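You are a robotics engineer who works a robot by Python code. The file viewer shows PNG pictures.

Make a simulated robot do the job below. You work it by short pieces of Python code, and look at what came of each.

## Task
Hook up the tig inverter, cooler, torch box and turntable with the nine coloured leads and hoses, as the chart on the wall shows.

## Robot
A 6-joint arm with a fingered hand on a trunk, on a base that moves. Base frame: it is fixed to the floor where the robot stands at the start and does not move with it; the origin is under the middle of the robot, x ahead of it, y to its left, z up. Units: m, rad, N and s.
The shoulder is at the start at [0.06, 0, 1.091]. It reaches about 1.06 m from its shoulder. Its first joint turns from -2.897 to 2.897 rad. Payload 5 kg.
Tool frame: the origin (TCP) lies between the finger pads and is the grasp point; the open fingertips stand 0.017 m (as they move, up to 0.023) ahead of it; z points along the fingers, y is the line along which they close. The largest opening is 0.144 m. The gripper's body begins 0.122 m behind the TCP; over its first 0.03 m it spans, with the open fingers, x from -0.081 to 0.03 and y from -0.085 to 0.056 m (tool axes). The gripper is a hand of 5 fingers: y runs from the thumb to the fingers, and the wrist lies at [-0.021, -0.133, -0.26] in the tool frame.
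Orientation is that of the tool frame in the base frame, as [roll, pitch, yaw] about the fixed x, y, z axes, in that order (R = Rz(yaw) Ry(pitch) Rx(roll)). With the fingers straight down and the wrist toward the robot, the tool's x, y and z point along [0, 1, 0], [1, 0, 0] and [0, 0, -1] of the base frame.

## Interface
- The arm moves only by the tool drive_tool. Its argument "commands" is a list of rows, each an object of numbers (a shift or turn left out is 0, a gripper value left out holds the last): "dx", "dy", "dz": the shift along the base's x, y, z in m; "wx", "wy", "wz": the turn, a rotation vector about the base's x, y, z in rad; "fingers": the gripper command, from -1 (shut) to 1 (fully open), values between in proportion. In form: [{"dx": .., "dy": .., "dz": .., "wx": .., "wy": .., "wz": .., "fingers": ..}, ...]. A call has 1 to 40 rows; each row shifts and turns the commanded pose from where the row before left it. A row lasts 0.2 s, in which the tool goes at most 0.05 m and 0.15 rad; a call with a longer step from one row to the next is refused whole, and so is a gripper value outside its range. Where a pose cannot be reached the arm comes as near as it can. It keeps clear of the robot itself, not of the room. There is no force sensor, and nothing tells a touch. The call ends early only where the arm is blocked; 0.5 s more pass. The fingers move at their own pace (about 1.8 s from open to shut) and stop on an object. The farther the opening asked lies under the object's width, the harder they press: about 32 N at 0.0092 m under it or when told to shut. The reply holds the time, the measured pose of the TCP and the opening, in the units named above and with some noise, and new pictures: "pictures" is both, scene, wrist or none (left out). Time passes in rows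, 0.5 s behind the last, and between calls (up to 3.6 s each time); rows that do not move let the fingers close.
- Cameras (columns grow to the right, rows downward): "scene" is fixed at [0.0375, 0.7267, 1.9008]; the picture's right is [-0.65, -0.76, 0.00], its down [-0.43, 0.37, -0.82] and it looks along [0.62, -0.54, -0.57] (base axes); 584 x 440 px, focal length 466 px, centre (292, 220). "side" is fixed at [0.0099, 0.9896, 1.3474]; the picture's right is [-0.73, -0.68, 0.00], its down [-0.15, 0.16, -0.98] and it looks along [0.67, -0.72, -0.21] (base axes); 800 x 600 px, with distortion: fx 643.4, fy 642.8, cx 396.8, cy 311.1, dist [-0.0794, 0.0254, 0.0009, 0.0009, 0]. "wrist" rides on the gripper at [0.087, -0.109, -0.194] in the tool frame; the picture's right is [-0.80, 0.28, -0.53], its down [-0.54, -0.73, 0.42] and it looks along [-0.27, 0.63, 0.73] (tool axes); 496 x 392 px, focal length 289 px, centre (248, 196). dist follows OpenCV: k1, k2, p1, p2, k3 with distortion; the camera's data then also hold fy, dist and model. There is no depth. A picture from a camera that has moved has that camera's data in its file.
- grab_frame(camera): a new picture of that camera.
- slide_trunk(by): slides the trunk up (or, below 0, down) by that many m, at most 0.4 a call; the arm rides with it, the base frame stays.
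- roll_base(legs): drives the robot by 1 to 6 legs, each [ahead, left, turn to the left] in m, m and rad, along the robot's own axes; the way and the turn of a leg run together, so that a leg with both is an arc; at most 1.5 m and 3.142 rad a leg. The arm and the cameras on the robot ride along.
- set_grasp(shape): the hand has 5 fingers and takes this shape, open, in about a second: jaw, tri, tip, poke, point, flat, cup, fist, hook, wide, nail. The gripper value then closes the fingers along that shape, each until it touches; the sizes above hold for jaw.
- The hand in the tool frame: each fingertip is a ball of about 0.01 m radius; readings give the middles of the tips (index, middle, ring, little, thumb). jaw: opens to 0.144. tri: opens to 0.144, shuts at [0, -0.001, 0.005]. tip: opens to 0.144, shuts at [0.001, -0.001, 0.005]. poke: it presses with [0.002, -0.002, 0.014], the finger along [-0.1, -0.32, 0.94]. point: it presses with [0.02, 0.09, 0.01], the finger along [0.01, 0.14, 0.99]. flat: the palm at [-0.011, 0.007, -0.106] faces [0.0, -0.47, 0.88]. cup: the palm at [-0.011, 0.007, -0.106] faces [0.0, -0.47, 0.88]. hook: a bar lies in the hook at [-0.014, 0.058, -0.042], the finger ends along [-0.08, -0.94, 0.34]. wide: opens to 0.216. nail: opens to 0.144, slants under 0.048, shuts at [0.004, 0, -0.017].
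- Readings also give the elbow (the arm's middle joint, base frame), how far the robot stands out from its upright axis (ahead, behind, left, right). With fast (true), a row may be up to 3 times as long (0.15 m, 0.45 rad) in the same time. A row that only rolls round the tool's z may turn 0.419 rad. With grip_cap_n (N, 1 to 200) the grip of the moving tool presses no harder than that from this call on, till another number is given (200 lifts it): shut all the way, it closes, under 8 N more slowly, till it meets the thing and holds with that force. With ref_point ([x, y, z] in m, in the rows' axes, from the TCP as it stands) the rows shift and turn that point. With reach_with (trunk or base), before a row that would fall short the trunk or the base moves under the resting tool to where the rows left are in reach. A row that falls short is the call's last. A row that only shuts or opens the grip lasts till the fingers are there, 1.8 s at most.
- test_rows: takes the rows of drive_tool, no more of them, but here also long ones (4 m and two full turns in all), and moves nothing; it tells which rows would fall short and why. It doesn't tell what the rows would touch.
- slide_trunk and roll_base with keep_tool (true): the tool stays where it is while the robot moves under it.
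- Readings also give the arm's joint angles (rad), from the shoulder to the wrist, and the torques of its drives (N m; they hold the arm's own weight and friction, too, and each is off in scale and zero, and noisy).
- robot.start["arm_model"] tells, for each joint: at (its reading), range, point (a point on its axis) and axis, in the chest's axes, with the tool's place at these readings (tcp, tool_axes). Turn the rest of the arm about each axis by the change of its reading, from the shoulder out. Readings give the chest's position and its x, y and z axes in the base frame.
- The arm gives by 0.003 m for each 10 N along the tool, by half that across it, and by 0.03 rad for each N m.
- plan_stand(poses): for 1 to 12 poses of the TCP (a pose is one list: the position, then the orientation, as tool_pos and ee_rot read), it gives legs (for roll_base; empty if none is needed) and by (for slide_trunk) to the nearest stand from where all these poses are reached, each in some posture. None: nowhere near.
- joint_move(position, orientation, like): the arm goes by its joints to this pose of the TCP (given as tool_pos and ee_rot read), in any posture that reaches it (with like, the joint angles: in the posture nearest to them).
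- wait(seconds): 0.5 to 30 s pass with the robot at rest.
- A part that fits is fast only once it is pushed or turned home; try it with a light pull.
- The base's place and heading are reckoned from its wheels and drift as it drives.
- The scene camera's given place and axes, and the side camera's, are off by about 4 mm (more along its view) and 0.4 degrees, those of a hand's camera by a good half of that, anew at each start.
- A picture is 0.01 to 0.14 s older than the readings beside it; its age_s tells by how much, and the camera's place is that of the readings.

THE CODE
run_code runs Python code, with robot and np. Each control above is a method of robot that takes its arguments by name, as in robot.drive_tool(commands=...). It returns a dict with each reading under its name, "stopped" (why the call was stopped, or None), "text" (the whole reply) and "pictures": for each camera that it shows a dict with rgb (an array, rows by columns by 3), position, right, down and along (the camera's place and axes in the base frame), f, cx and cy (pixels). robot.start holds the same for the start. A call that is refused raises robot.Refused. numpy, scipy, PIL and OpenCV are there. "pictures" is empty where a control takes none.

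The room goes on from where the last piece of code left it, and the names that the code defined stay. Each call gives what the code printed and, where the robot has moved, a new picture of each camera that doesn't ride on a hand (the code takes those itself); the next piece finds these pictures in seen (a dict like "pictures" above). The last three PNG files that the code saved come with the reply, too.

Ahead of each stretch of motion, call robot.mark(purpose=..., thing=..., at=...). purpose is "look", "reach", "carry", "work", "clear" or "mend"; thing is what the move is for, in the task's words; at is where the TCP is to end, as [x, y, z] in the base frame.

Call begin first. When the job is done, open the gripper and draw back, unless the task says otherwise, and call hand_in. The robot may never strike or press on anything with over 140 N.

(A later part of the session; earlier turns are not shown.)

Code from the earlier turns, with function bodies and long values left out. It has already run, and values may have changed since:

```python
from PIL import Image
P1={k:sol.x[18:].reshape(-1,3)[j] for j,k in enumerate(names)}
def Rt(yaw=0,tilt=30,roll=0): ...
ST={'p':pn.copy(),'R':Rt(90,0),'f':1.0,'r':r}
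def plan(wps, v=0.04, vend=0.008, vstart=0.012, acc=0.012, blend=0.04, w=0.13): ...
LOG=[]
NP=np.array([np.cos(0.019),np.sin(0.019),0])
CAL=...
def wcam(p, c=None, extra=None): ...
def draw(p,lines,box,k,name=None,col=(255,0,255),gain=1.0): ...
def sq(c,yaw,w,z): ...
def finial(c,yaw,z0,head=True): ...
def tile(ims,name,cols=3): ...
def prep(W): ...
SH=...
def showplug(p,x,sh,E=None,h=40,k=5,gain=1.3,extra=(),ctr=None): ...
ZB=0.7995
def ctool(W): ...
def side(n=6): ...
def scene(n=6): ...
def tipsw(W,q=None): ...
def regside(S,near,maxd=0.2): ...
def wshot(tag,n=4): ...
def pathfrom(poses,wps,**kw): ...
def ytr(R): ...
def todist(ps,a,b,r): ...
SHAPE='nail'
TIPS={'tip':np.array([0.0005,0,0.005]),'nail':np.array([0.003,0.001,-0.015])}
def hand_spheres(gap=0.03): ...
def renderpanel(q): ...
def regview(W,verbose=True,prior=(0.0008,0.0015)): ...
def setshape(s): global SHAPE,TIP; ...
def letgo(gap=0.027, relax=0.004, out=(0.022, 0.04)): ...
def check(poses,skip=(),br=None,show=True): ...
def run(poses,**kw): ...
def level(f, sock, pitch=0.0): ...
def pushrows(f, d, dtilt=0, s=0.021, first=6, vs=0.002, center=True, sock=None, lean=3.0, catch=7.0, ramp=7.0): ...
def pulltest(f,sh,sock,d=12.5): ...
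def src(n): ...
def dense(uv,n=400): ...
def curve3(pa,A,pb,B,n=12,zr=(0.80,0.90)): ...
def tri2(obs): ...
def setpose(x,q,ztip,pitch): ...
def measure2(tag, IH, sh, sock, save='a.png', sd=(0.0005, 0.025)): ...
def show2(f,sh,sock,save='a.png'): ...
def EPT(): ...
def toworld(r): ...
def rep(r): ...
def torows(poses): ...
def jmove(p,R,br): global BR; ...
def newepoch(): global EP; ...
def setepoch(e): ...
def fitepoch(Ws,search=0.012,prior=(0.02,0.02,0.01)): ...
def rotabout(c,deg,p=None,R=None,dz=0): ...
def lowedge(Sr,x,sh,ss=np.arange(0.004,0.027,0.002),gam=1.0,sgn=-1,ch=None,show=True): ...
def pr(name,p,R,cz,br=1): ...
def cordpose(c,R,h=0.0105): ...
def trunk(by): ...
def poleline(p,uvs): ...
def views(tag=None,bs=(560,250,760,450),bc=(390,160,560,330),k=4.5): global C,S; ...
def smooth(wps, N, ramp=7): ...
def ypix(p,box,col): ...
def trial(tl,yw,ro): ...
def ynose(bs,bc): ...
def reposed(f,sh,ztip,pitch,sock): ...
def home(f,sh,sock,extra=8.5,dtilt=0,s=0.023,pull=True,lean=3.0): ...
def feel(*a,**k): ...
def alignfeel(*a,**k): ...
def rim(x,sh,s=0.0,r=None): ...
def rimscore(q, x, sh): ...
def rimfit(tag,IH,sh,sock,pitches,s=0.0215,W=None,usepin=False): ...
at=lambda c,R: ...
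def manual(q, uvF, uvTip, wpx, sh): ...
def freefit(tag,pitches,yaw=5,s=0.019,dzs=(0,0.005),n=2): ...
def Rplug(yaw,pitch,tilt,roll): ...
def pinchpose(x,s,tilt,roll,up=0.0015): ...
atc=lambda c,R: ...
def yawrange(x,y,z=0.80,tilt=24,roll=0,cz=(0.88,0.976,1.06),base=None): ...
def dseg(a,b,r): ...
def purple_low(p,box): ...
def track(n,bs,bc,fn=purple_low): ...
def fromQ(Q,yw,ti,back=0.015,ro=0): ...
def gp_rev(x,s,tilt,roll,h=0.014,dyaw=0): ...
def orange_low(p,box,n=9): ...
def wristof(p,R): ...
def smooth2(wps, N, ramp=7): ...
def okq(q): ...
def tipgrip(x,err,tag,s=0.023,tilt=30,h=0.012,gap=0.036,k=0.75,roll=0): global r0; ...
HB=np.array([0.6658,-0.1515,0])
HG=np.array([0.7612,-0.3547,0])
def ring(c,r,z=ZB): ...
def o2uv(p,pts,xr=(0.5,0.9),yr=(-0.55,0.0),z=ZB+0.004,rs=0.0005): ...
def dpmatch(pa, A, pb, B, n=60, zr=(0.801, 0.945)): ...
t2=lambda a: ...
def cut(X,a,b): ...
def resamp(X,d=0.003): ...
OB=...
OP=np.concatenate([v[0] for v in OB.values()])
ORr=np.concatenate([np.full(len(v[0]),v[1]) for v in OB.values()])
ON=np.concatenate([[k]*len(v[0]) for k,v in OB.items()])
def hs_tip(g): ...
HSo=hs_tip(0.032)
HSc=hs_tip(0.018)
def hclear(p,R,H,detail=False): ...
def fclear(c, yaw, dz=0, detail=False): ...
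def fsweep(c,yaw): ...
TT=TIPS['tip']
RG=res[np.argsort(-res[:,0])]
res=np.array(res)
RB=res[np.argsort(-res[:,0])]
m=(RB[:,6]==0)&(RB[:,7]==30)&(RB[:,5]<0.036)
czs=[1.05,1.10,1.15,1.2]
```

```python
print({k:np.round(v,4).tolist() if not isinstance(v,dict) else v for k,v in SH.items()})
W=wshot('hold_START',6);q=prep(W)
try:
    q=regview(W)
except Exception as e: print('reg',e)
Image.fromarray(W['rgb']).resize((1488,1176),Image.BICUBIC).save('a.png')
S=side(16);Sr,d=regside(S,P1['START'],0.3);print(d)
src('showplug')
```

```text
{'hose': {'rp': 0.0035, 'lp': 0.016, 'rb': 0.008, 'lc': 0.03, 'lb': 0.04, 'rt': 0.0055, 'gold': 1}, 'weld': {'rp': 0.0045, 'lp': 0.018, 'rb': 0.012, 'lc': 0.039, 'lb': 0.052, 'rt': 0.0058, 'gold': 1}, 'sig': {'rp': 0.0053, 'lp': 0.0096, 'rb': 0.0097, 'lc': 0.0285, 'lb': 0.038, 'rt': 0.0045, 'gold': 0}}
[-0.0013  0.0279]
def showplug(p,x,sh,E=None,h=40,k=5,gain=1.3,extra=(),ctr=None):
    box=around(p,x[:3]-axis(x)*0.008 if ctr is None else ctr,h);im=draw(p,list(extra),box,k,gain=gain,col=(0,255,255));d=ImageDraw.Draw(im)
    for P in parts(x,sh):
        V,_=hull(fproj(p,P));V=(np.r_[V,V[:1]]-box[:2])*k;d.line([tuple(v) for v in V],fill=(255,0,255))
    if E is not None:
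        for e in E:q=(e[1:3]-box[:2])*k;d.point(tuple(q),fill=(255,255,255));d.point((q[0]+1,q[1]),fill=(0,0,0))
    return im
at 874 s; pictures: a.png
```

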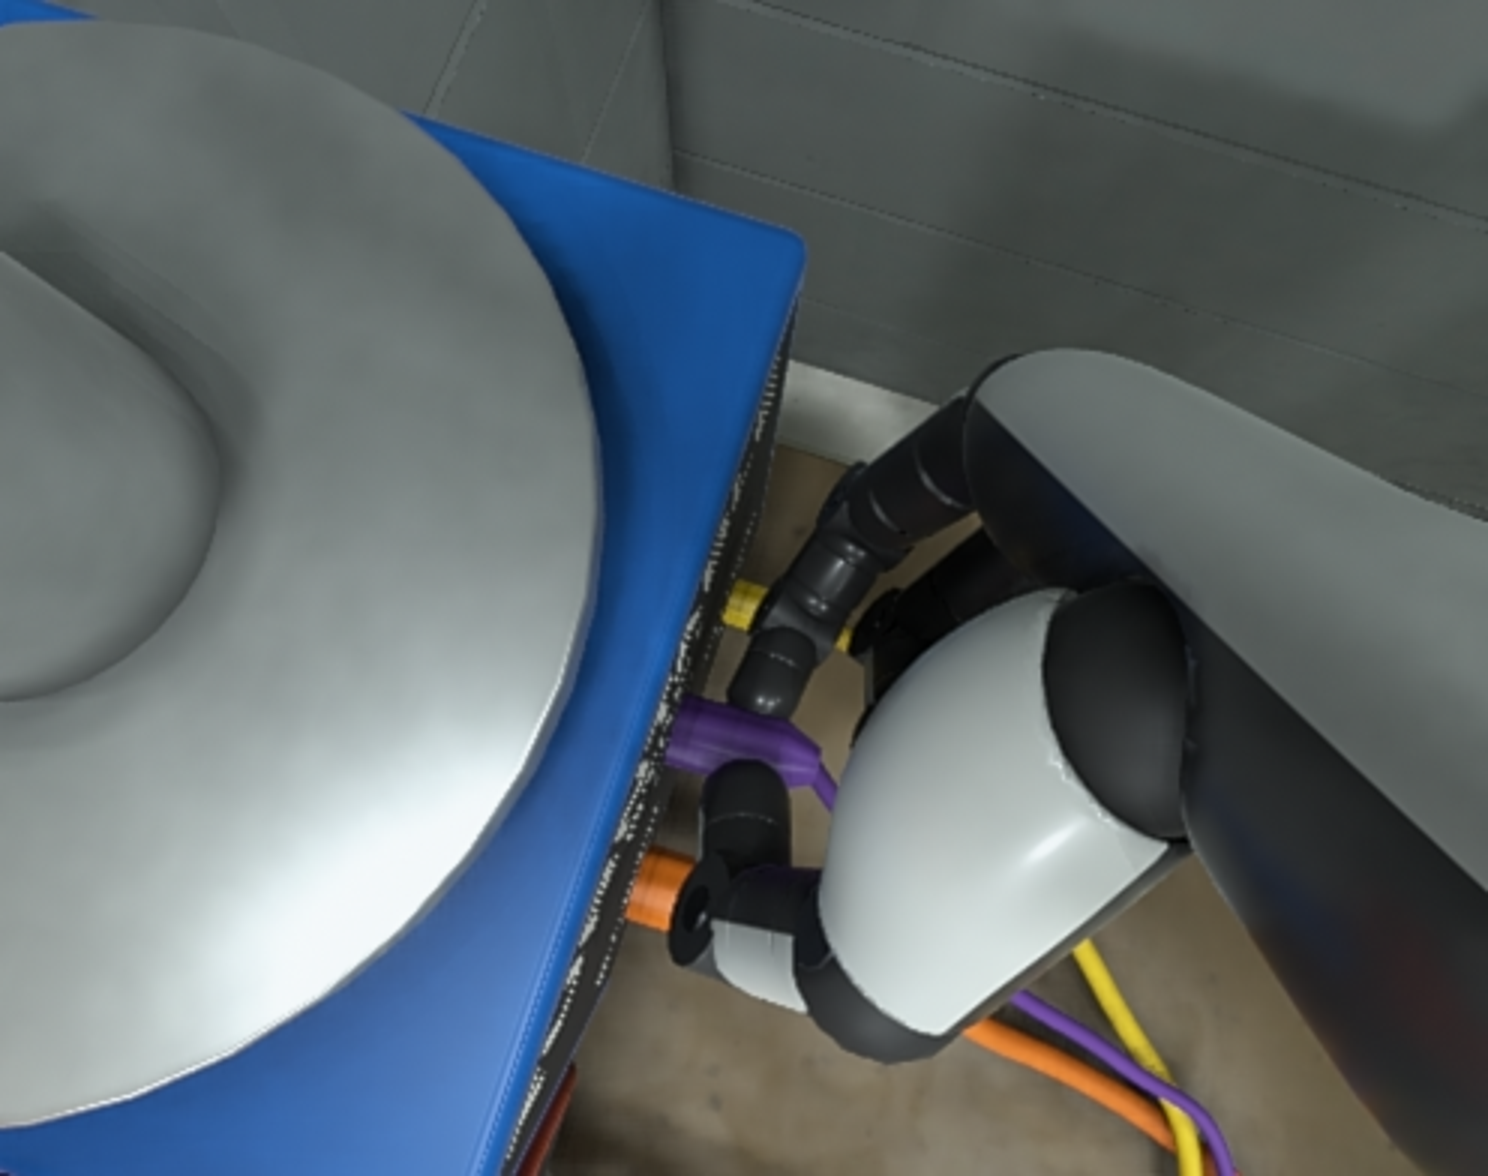

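```python
ims=[draw(q,[],(205,220,250,265),16,gain=1.8),draw(q,[],(222,180,267,225),16,gain=1.8),draw(q,[],(190,272,235,317),16,gain=1.8)]
ims.append(draw(wcam(LOG[263]),[],(205,220,250,265),16,gain=1.8))
tile(ims,'a.png',2)
ims=[showplug(q,np.r_[P1['START'],CAL['ang'],0],SH['sig'],h=40,k=9,gain=1.8),showplug(wcam(LOG[258]),np.r_[P1['AUTO'],CAL['ang'],0],SH['sig'],h=40,k=9,gain=1.8)]
tile(ims,'b.png',2)
```

```text
at 874 s; pictures: a.png, b.png
```

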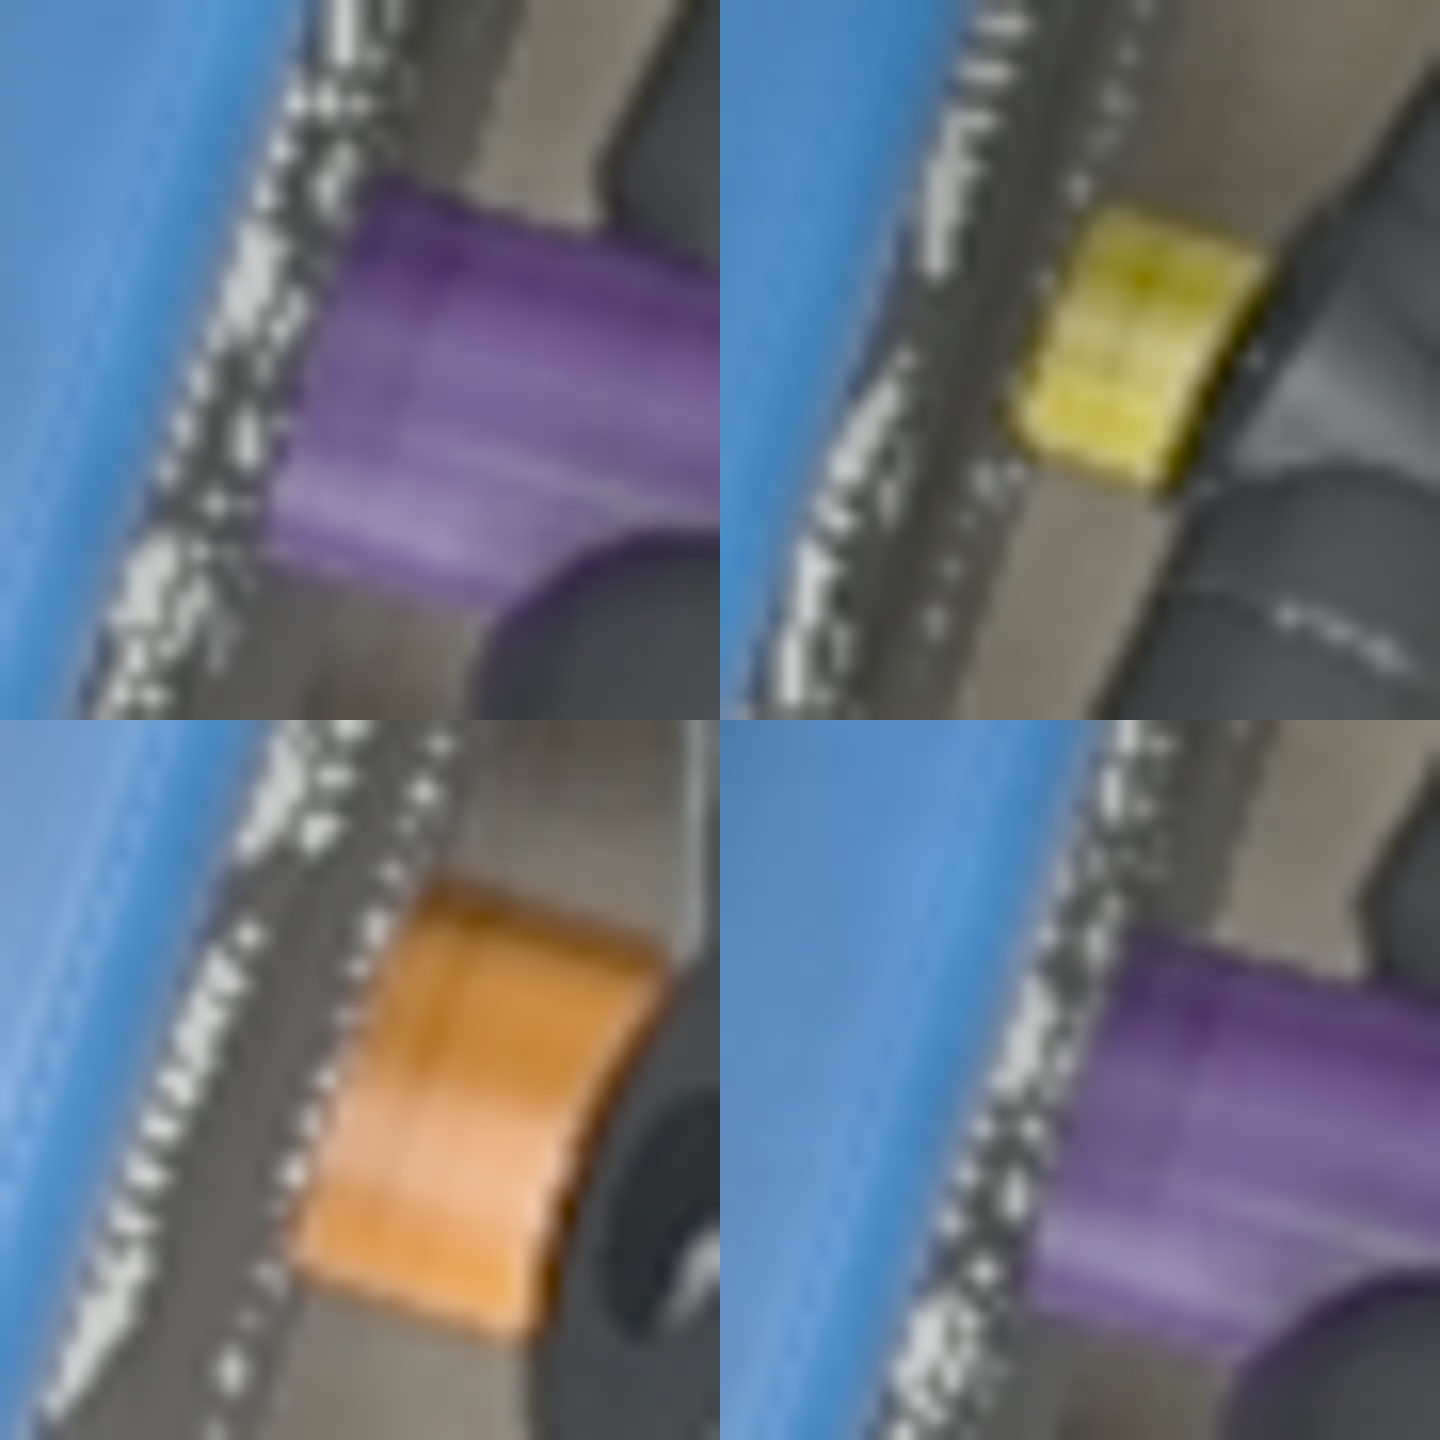

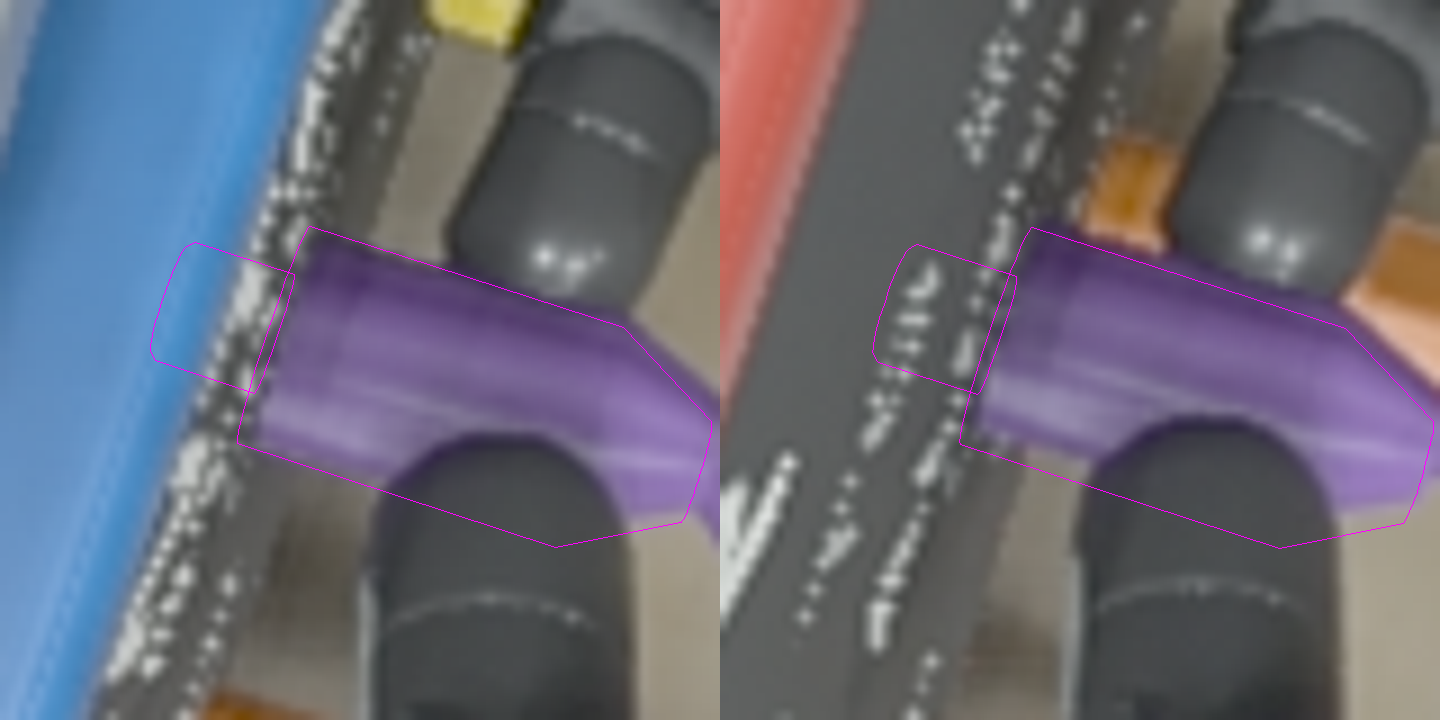

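```python
ps,w1_,w2_=letgo()
ps=pathfrom(ps,[w1_,w2_,(np.array([0.765,-0.705,0.985]),Rt(-10,30,14),0.05)],v=0.035)
check(ps,skip=('turn',));check(ps)
for p,R,f in ps:print(p.round(4),ytr(R),round((f+1)*0.072,3))
print('to plug',todist(ps[2:],P1['START'],P1['START']-NP*0.038,0.0097))
pr('up',ps[-1][0]+[0,0,0.17],ps[-1][1],[1.118])
```

```text
rows 9 clear (0.0681, 'inv', 10, 8) J4 -0.78..-0.41 J5 1.09..1.34 J6 0.95..1.61 elbow 0.91..1.46 maxstep 0.24
rows 9 clear (0.0128, 'turn', 0, 0) J4 -0.78..-0.41 J5 1.09..1.34 J6 0.95..1.61 elbow 0.91..1.46 maxstep 0.24
[ 0.8318 -0.7499  0.9215] [-0.6 22.9 27.9] 0.0
[ 0.8318 -0.7499  0.9215] [-0.6 22.9 27.9] 0.027
[ 0.8247 -0.7542  0.9296] [-0.6 22.9 27.9] 0.027
[ 0.8169 -0.7583  0.9374] [-0.6 22.9 27.9] 0.027
[ 0.8022 -0.7637  0.9483] [-0.6 22.9 27.9] 0.027
[ 0.7876 -0.7535  0.9609] [-2.6 24.4 24.7] 0.032
[ 0.777  -0.7308  0.9722] [-6.  26.9 19.6] 0.04
[ 0.7692 -0.7141  0.9805] [-8.6 28.9 16. ] 0.047
[ 0.765 -0.705  0.985] [-10.  30.  14.] 0.05
to plug 0.0053
up       [ 0.76 -0.7   1.16] [-10.  30.  14.] el 1.46 J4 -0.78 J5 1.09 J6  1.61
at 874 s; pictures: none, as the robot has not moved
```

```python
robot.mark(purpose='clear',thing='purple lead in turntable START',at=[0.765,-0.705,0.985])
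r=run(ps)
W=wshot('after_START');q=prep(W)
robot.mark(purpose='reach',thing='gold finial parked on the inverter',at=[0.885,-0.498,1.113])
r=trunk(0.17)
W2=wshot('up_START');q2=prep(W2)
tile([Image.fromarray(x['rgb']).resize((794,627),Image.BICUBIC) for x in(W,W2)],'a.png',2)
```

```text
t 877.1 pos [0.7646, -0.7074, 0.987] err mm [-0.4 -2.4  2. ] rot err [-0.005  0.002  0.002] gap 0.0504 stopped None
t 879.7 pos [0.7666, -0.7071, 1.1556] err mm [ 1.6 -2.1  0.6] rot err [-0.001  0.006  0.004] gap 0.0504 stopped None
chest [0.0351, -0.4472, 1.1156] [0.269, 0.33, 0.0, 1.433, -0.778, 1.103, 1.593]
at 880 s; pictures: scene, side, a.png
```

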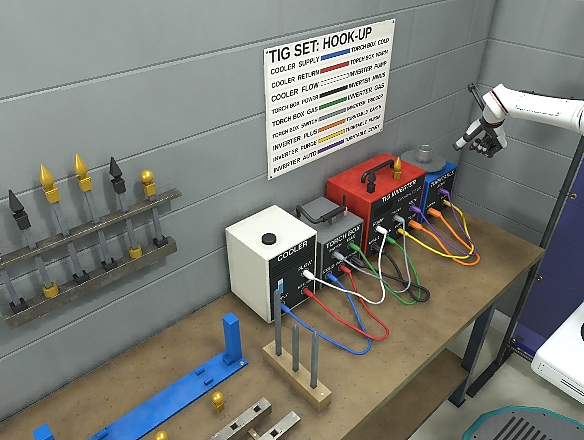

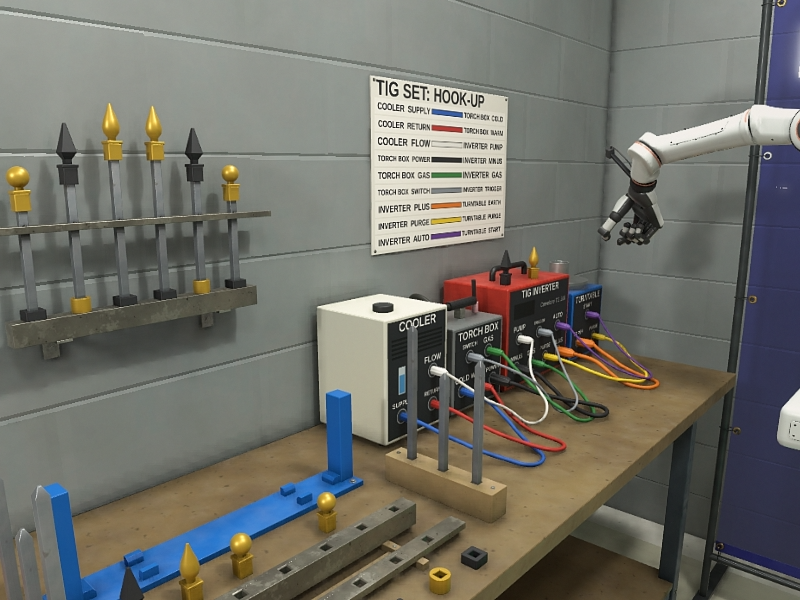

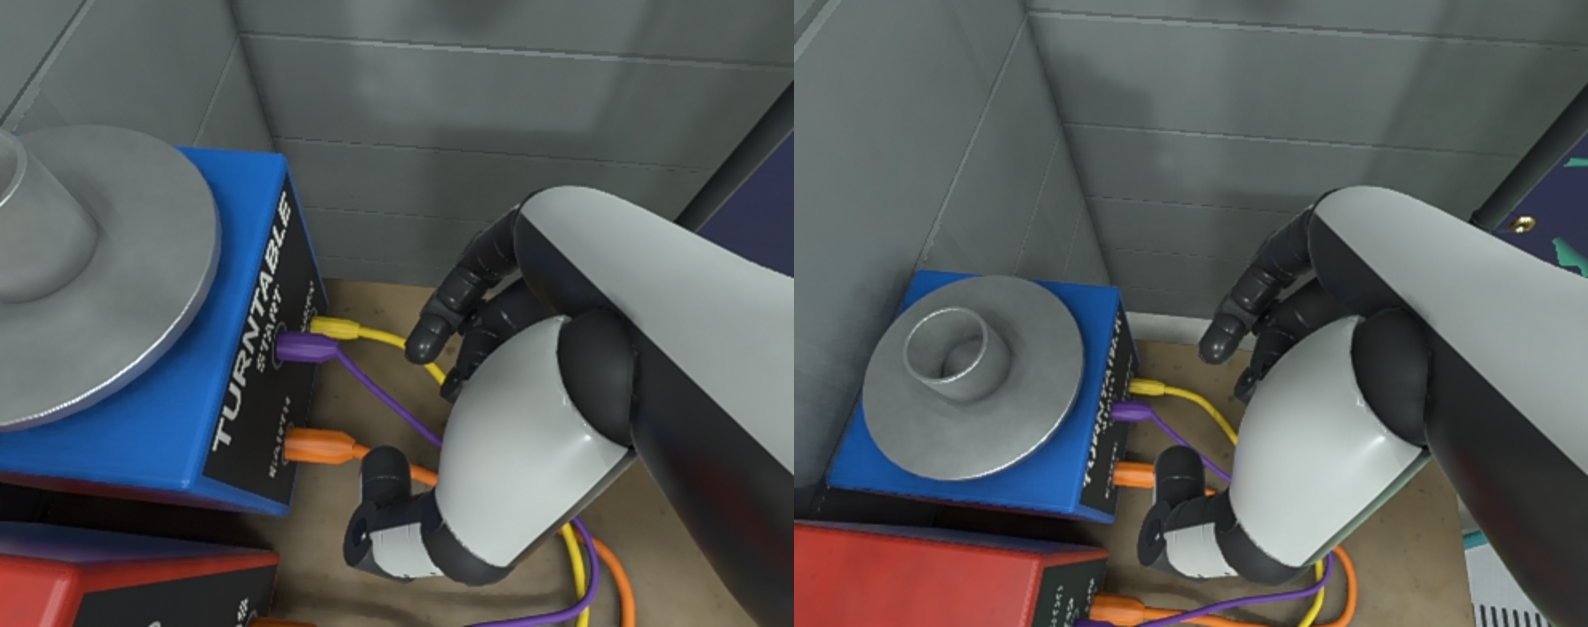

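```python
GP=np.array([0.888,-0.499]);ZT=1.069
Rg=Rt(-22,40);pg=np.r_[GP,ZT+0.040]-Rg@TT;hd=np.array([np.cos(np.radians(-22)),np.sin(np.radians(-22)),0])
pre=pg-hd*0.034+[0,0,0.018]
sv=dict(ST);setshape('tip');ST['f']=1.0;ST['p']=np.array(ST['r']['tool_pos'])
ps=plan([(np.array([0.785,-0.50,1.165]),Rt(-20,38,3),0.07),(pre,Rg,0.05)],v=0.045)
check(ps);check(ps,skip=('finG',))
for p,R,f in ps:print(p.round(4),ytr(R),round((f+1)*0.072,3))
print('to gold',todist(ps,np.r_[GP,ZT],np.r_[GP,ZT+0.08],0.015))
ST.update(sv);setshape('nail')
```

```text
rows 9 clear (0.0194, 'finG', 8, 8) J4 -1.43..-0.83 J5 1.11..1.63 J6 1.67..2.18 elbow 1.14..1.51 maxstep 0.14
rows 9 clear (0.0493, 'inv', 0, 8) J4 -1.43..-0.83 J5 1.11..1.63 J6 1.67..2.18 elbow 1.14..1.51 maxstep 0.14
[ 0.7681 -0.6902  1.1564] [-10.8  30.6  13.1] 0.138
[ 0.7706 -0.6622  1.1576] [-12.1  31.6  11.5] 0.128
[ 0.774  -0.6234  1.1594] [-13.9  33.    9.4] 0.114
[ 0.7778 -0.5805  1.1613] [-16.   34.7   7.1] 0.099
[ 0.7817 -0.5376  1.1633] [-18.1  36.4   4.9] 0.083
[ 0.7953 -0.5049  1.1591] [-20.1  38.1   2.8] 0.069
[ 0.8204 -0.4922  1.1471] [-21.   39.    1.4] 0.06
[ 0.8416 -0.4875  1.1364] [-21.7  39.7   0.5] 0.053
[ 0.8531 -0.4849  1.1305] [-22.  40.  -0.] 0.05
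to gold 0.0235
at 880 s; pictures: none, as the robot has not moved
```

```python
r=robot.set_grasp(shape='tip');setshape('tip');ST['f']=1.0;rep(r);ST['p']=np.array(r['tool_pos'])
ps=plan([(np.array([0.785,-0.50,1.165]),Rt(-20,38,3),0.07),(pre,Rg,0.05)],v=0.045)
r=run(ps,grip_cap_n=15)
W=wshot('pre_gold2',6);q=prep(W);S=side(10);C=scene(10)
L=finial(GP,-31,ZT)
tp=tipsw(W,q);print(tp.round(4),ctool(q)[0].round(4))
draw(q,L,(150,170,330,350),6,'a.png');draw(S,L,(490,215,580,300),10,'b.png')
```

```text
t 880.6 pos [0.7665, -0.7074, 1.1561] err mm [ 1.5 -2.4  1.1] rot err [-0.001  0.006  0.002] gap 0.1387 stopped None
t 882.8 pos [0.853, -0.4835, 1.1317] err mm [-0.1  1.4  1.2] rot err [ 0.001  0.001 -0.002] gap 0.0537 stopped None
[[ 0.8423 -0.5166  1.1279]
 [ 0.8691 -0.4498  1.1289]] [ 0.8532 -0.4833  1.1321]
at 883 s; pictures: scene, side, a.png, b.png
```

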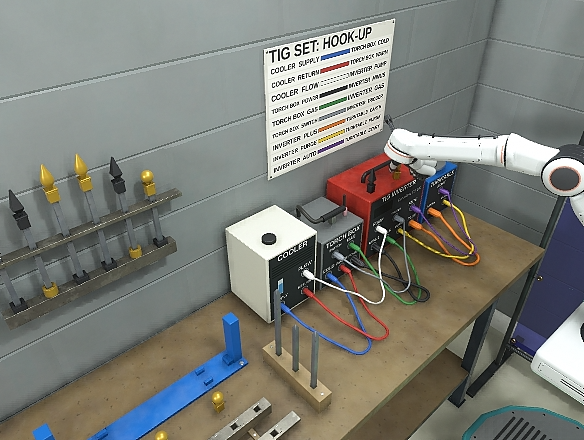

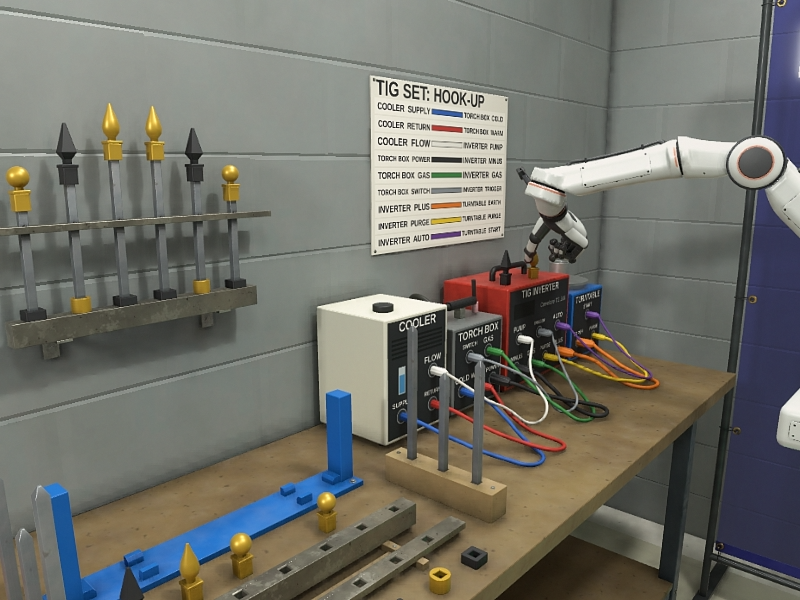

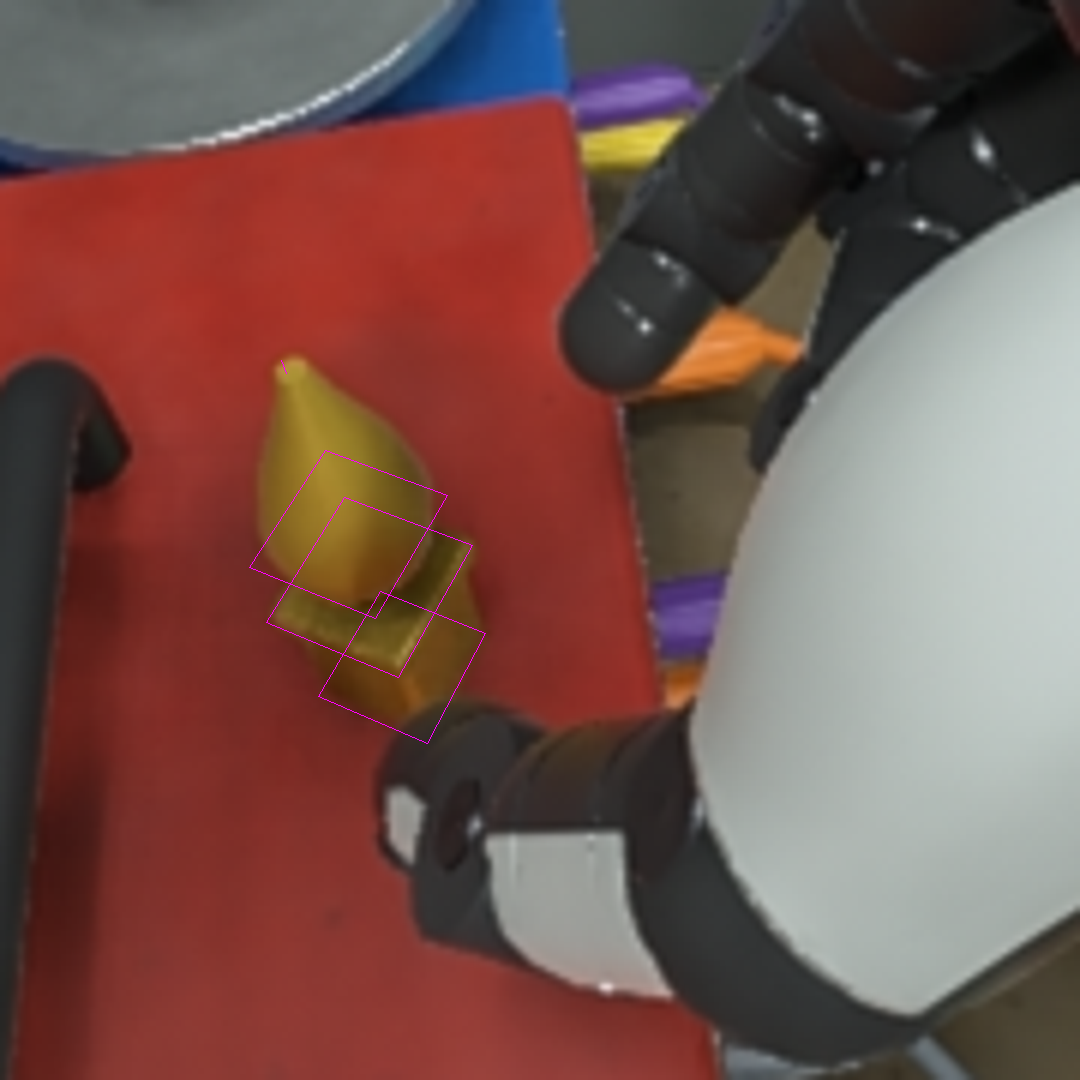

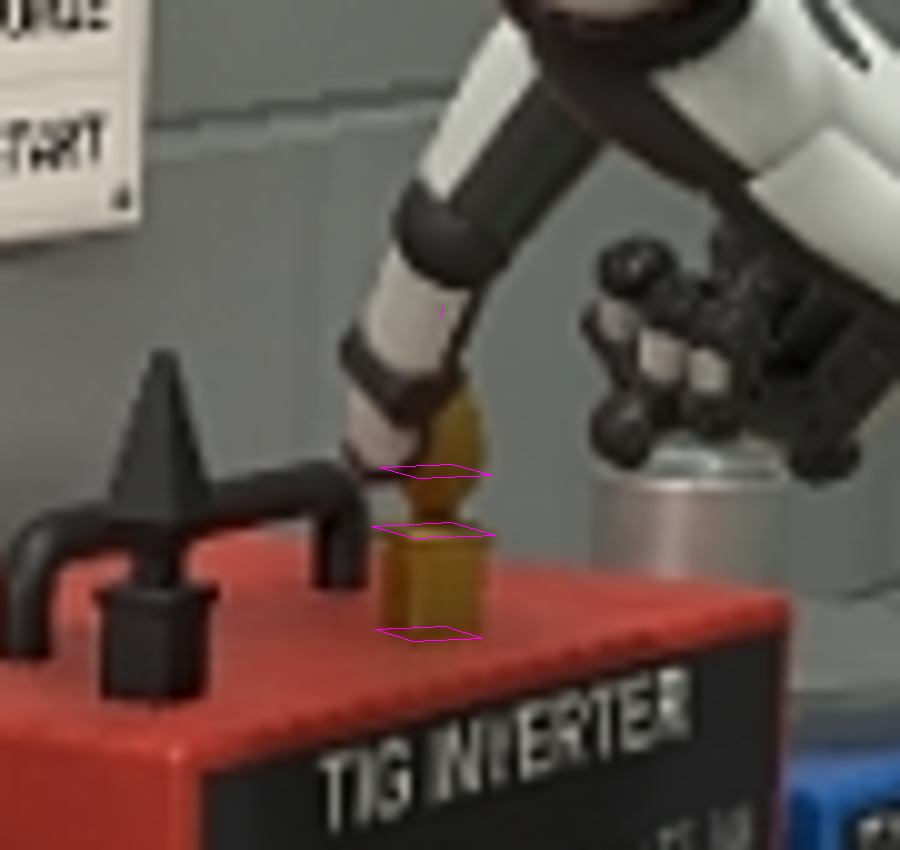

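```python
GP=np.array([0.8877,-0.4997]);MID=np.array([0.001,-0.001,0.005])
bias=ctool(q)[0]-ST['p'];print(bias.round(4))
pg=np.r_[GP,ZT+0.040]-Rg@MID-bias*np.array([1,0.7,0.7])
ps=plan([(pg,Rg,0.04)],v=0.015,vend=0.005);ps+=[(pg,Rg,-1.0)]
check(ps,skip=('finG',))
r=run(ps,grip_cap_n=15)
W=wshot('grip_gold2',6);q=prep(W);S=side(10)
L=finial(GP,-31,ZT);tp=tipsw(W,q);print(tp.round(4),tp.mean(0).round(4),ctool(q)[0].round(4),r['fingertips'])
draw(q,L,(150,170,330,350),6,'a.png');draw(S,L,(490,215,580,300),10,'b.png')
```

```text
[0.     0.0016 0.0016]
rows 4 clear (0.0299, 'inv', 0, 2) J4 -1.42..-1.42 J5 1.61..1.62 J6 2.14..2.16 elbow 1.02..1.10 maxstep 0.05
t 885.5 pos [0.8827, -0.501, 1.1109] err mm [-0.9 -0.7 -0.2] rot err [ 0.002 -0.001 -0.002] gap 0.0142 stopped None
[[ 0.8814 -0.5145  1.107 ]
 [ 0.8917 -0.4833  1.1069]] [ 0.8865 -0.4989  1.1069] [ 0.8825 -0.501   1.1104] [[0.0009, 0.013, 0.0052], [-0.0119, -0.0058, -0.0758], [-0.0355, -0.0098, -0.0876], [-0.051, -0.01, -0.0949], [-0.0008, -0.0198, 0.004]]
at 885 s; pictures: scene, side, a.png, b.png
```

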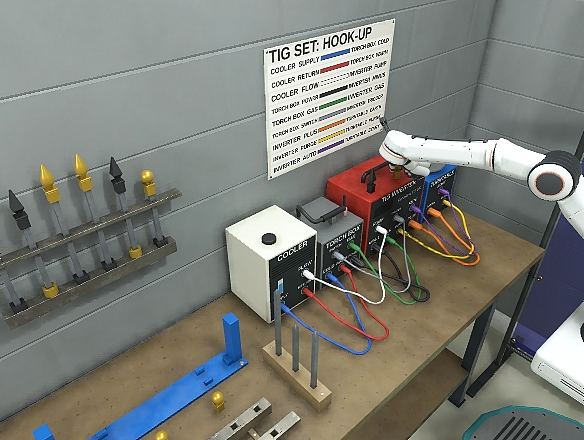

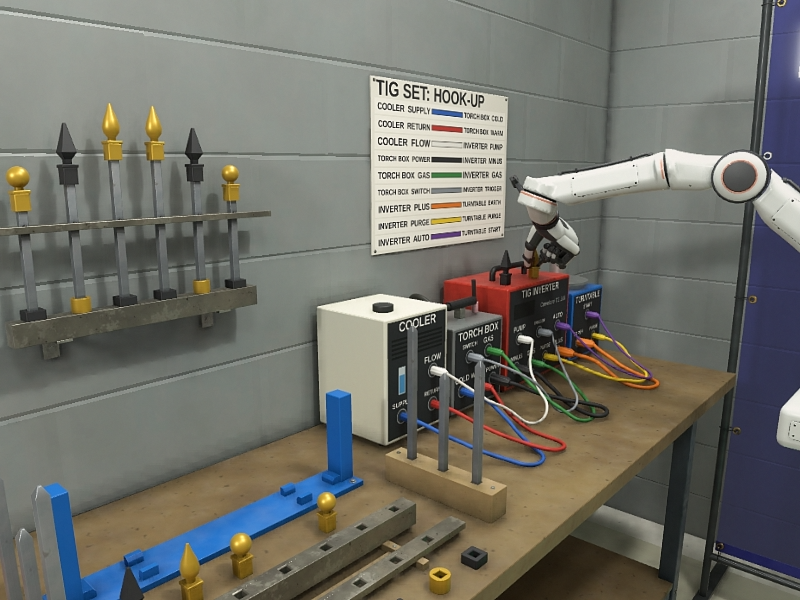

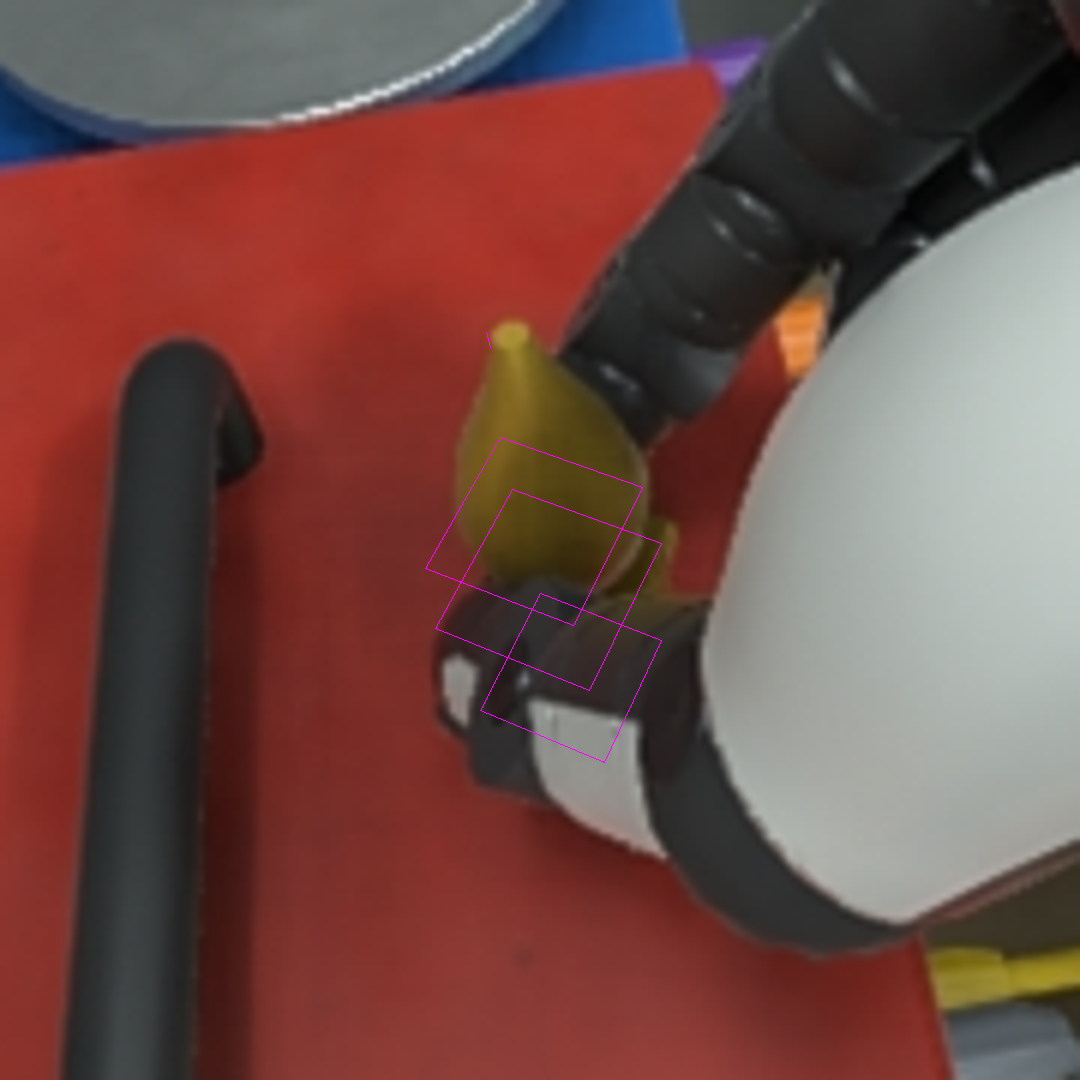

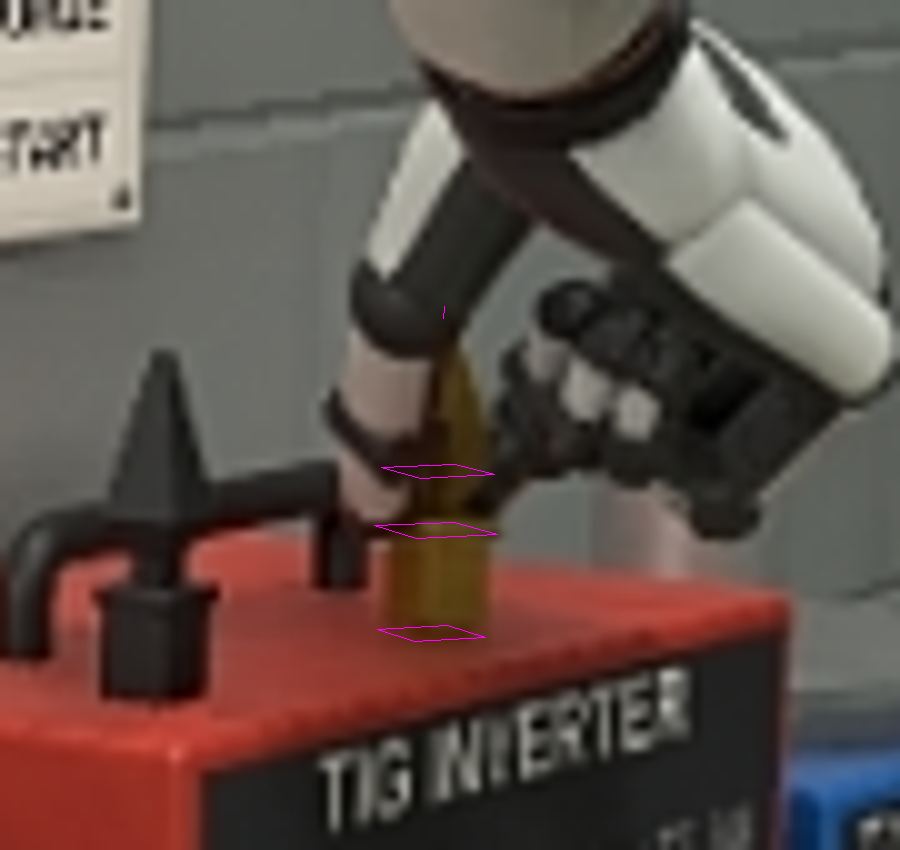

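```python
RELG=(ctool(q)[1].T@(np.r_[0.8865,-0.5005,ZT+0.001]-ctool(q)[0]));print('foot in tool',RELG.round(4))
GS=np.array([0.741,-0.329]);Rs=Rt(-30,40);pS=np.r_[GS,ZB]-Rs@RELG;print(pS.round(4))
p0=ST['p'].copy()
wps=[(p0+[-0.004,0,0.016],Rg,None,0.012),(np.array([0.79,-0.465,1.128]),Rt(-24,40),None,0.035),(pS+[-0.006,-0.004,0.19],Rs,None,0.04),(pS+[0,0,0.045],Rs,None,0.025)]
ps=plan(wps,v=0.04,vstart=0.005,vend=0.006,acc=0.008,blend=0.05)
check(ps,skip=('finG',))
for p,R,f in ps:
    ft=p+R@RELG;print(p.round(3),ytr(R),'foot',ft.round(3),fclear(ft,-39,ft[2]-ZB,True),hclear(p,R,HSc,True))
for dz in(0.03,0.015,0):print(fclear(GS,-39,dz,True),hclear(pS+[0,0,dz],Rs,hs_tip(0.014),True),hclear(pS+[0,0,dz],Rs,hs_tip(0.032),True))
```

```text
foot in tool [-0.0233 -0.0019  0.0332]
[ 0.737  -0.3289  0.8399]
rows 17 clear (0.0381, 'handle', 8, 0) J4 -1.44..-1.35 J5 1.62..1.82 J6 2.13..2.78 elbow 1.02..1.42 maxstep 0.10
[ 0.881 -0.5    1.12 ] [-22.  40.  -0.] foot [ 0.885 -0.5    1.079] (np.float64(0.1388), np.str_('plugs')) (np.float64(0.1675), np.str_('plugs'), np.int64(8))
[ 0.875 -0.498  1.127] [-22.1  40.   -0. ] foot [ 0.879 -0.498  1.086] (np.float64(0.1444), np.str_('plugs')) (np.float64(0.173), np.str_('plugs'), np.int64(8))
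[ 0.858 -0.492  1.127] [-22.5  40.   -0. ] foot [ 0.862 -0.491  1.087] (np.float64(0.1425), np.str_('plugs')) (np.float64(0.1706), np.str_('plugs'), np.int64(8))
[ 0.833 -0.482  1.128] [-23.  40.  -0.] foot [ 0.837 -0.482  1.087] (np.float64(0.1422), np.str_('plugs')) (np.float64(0.1696), np.str_('plugs'), np.int64(8))
[ 0.806 -0.467  1.124] [-23.7  40.   -0. ] foot [ 0.81  -0.467  1.084] (np.float64(0.1388), np.str_('plugs')) (np.float64(0.1666), np.str_('plugs'), np.int64(0))
[ 0.784 -0.446  1.113] [-24.8  40.   -0. ] foot [ 0.788 -0.446  1.073] (np.float64(0.1285), np.str_('plugs')) (np.float64(0.1564), np.str_('plugs'), np.int64(0))
[ 0.769 -0.418  1.093] [-26.2  40.   -0. ] foot [ 0.773 -0.418  1.052] (np.float64(0.1142), np.str_('plugs')) (np.float64(0.139), np.str_('plugs'), np.int64(8))
[ 0.756 -0.388  1.071] [-27.5  40.   -0. ] foot [ 0.76  -0.388  1.03 ] (np.float64(0.0891), np.str_('plugs')) (np.float64(0.0684), 'furn', -1)
[ 0.743 -0.36   1.049] [-28.8  40.   -0. ] foot [ 0.747 -0.36   1.009] (np.float64(0.0727), np.str_('plugs')) (np.float64(0.0803), 'furn', -1)
[ 0.737 -0.344  1.028] [-29.8  40.   -0. ] foot [ 0.741 -0.344  0.988] (np.float64(0.0633), np.str_('plugs')) (np.float64(0.0868), 'furn', -1)
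[ 0.734 -0.336  1.008] [-30.  40.  -0.] foot [ 0.738 -0.336  0.968] (np.float64(0.0566), np.str_('plugs')) (np.float64(0.0815), np.str_('plugs'), np.int64(0))
[ 0.733 -0.332  0.985] [-30.  40.  -0.] foot [ 0.737 -0.332  0.945] (np.float64(0.0436), np.str_('white')) (np.float64(0.0687), np.str_('plugs'), np.int64(0))
[ 0.734 -0.331  0.961] [-30.  40.  -0.] foot [ 0.738 -0.331  0.92 ] (np.float64(0.0267), np.str_('white')) (np.float64(0.0481), np.str_('white'), np.int64(8))
[ 0.735 -0.33   0.936] [-30.  40.  -0.] foot [ 0.739 -0.33   0.896] (np.float64(0.0216), np.str_('white')) (np.float64(0.0276), np.str_('white'), np.int64(8))
[ 0.736 -0.33   0.912] [-30.  40.  -0.] foot [ 0.74  -0.33   0.872] (np.float64(0.0209), np.str_('white')) (np.float64(0.0127), np.str_('white'), np.int64(8))
[ 0.737 -0.329  0.895] [-30.  40.  -0.] foot [ 0.741 -0.329  0.854] (np.float64(0.0208), np.str_('white')) (np.float64(0.0108), np.str_('white'), np.int64(8))
[ 0.737 -0.329  0.885] [-30.  40.  -0.] foot [ 0.741 -0.329  0.844] (np.float64(0.0155), np.str_('black')) (np.float64(0.0108), np.str_('white'), np.int64(9))
(np.float64(0.0122), np.str_('black')) (np.float64(0.0134), np.str_('white'), np.int64(10)) (np.float64(0.008), np.str_('white'), np.int64(10))
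(np.float64(0.0122), np.str_('black')) (np.float64(0.0104), np.str_('grey'), np.int64(2)) (np.float64(0.0054), np.str_('grey'), np.int64(1))
(np.float64(0.0124), np.str_('black')) (np.float64(0.0001), np.str_('grey'), np.int64(19)) (np.float64(-0.0029), np.str_('black'), np.int64(0))
at 885 s; pictures: none, as the robot has not moved
```

```python
robot.mark(purpose='carry',thing='gold finial back to its place on the bench',at=[round(float(v),3) for v in pS])
r=run(ps)
W=wshot('hover_gold2',6);q=prep(W);q=regview(W);S=side(10);C=scene(10)
pt,R=ctool(q);ft=pt+R@RELG;print(pt.round(4),ft.round(4),r['fingertips'])
L=finial(ft,-39,ft[2])+[sq(GS,-39,0.022,ZB),ring(HG,0.05)]+[OB[k][0] for k in('white','grey','green','black')]
draw(q,L,(60,120,400,392),4,'a.png',gain=1.3);draw(S,finial(ft,-39,ft[2])+[sq(GS,-39,0.022,ZB)],(500,320,620,440),9,'b.png',gain=1.3)
```

```text
t 889.8 pos [0.7343, -0.3298, 0.8877] err mm [-2.7 -0.9  2.8] rot err [-0.001  0.007  0.001] gap 0.0136 stopped None
reg ['MINUS', 'IPURGE', 'PUMP', 'TRIGGER'] ex [ 1.8  2.5 -0.6 -0.5  0.5 -0.3] px 0.09
[ 0.7363 -0.3275  0.887 ] [ 0.7401 -0.3278  0.8466] [[0.0025, 0.0131, 0.0052], [-0.0122, -0.0043, -0.0832], [-0.0349, -0.0058, -0.0933], [-0.0522, -0.008, -0.1008], [0.0009, -0.0196, 0.0041]]
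at 890 s; pictures: scene, side, a.png, b.png
```

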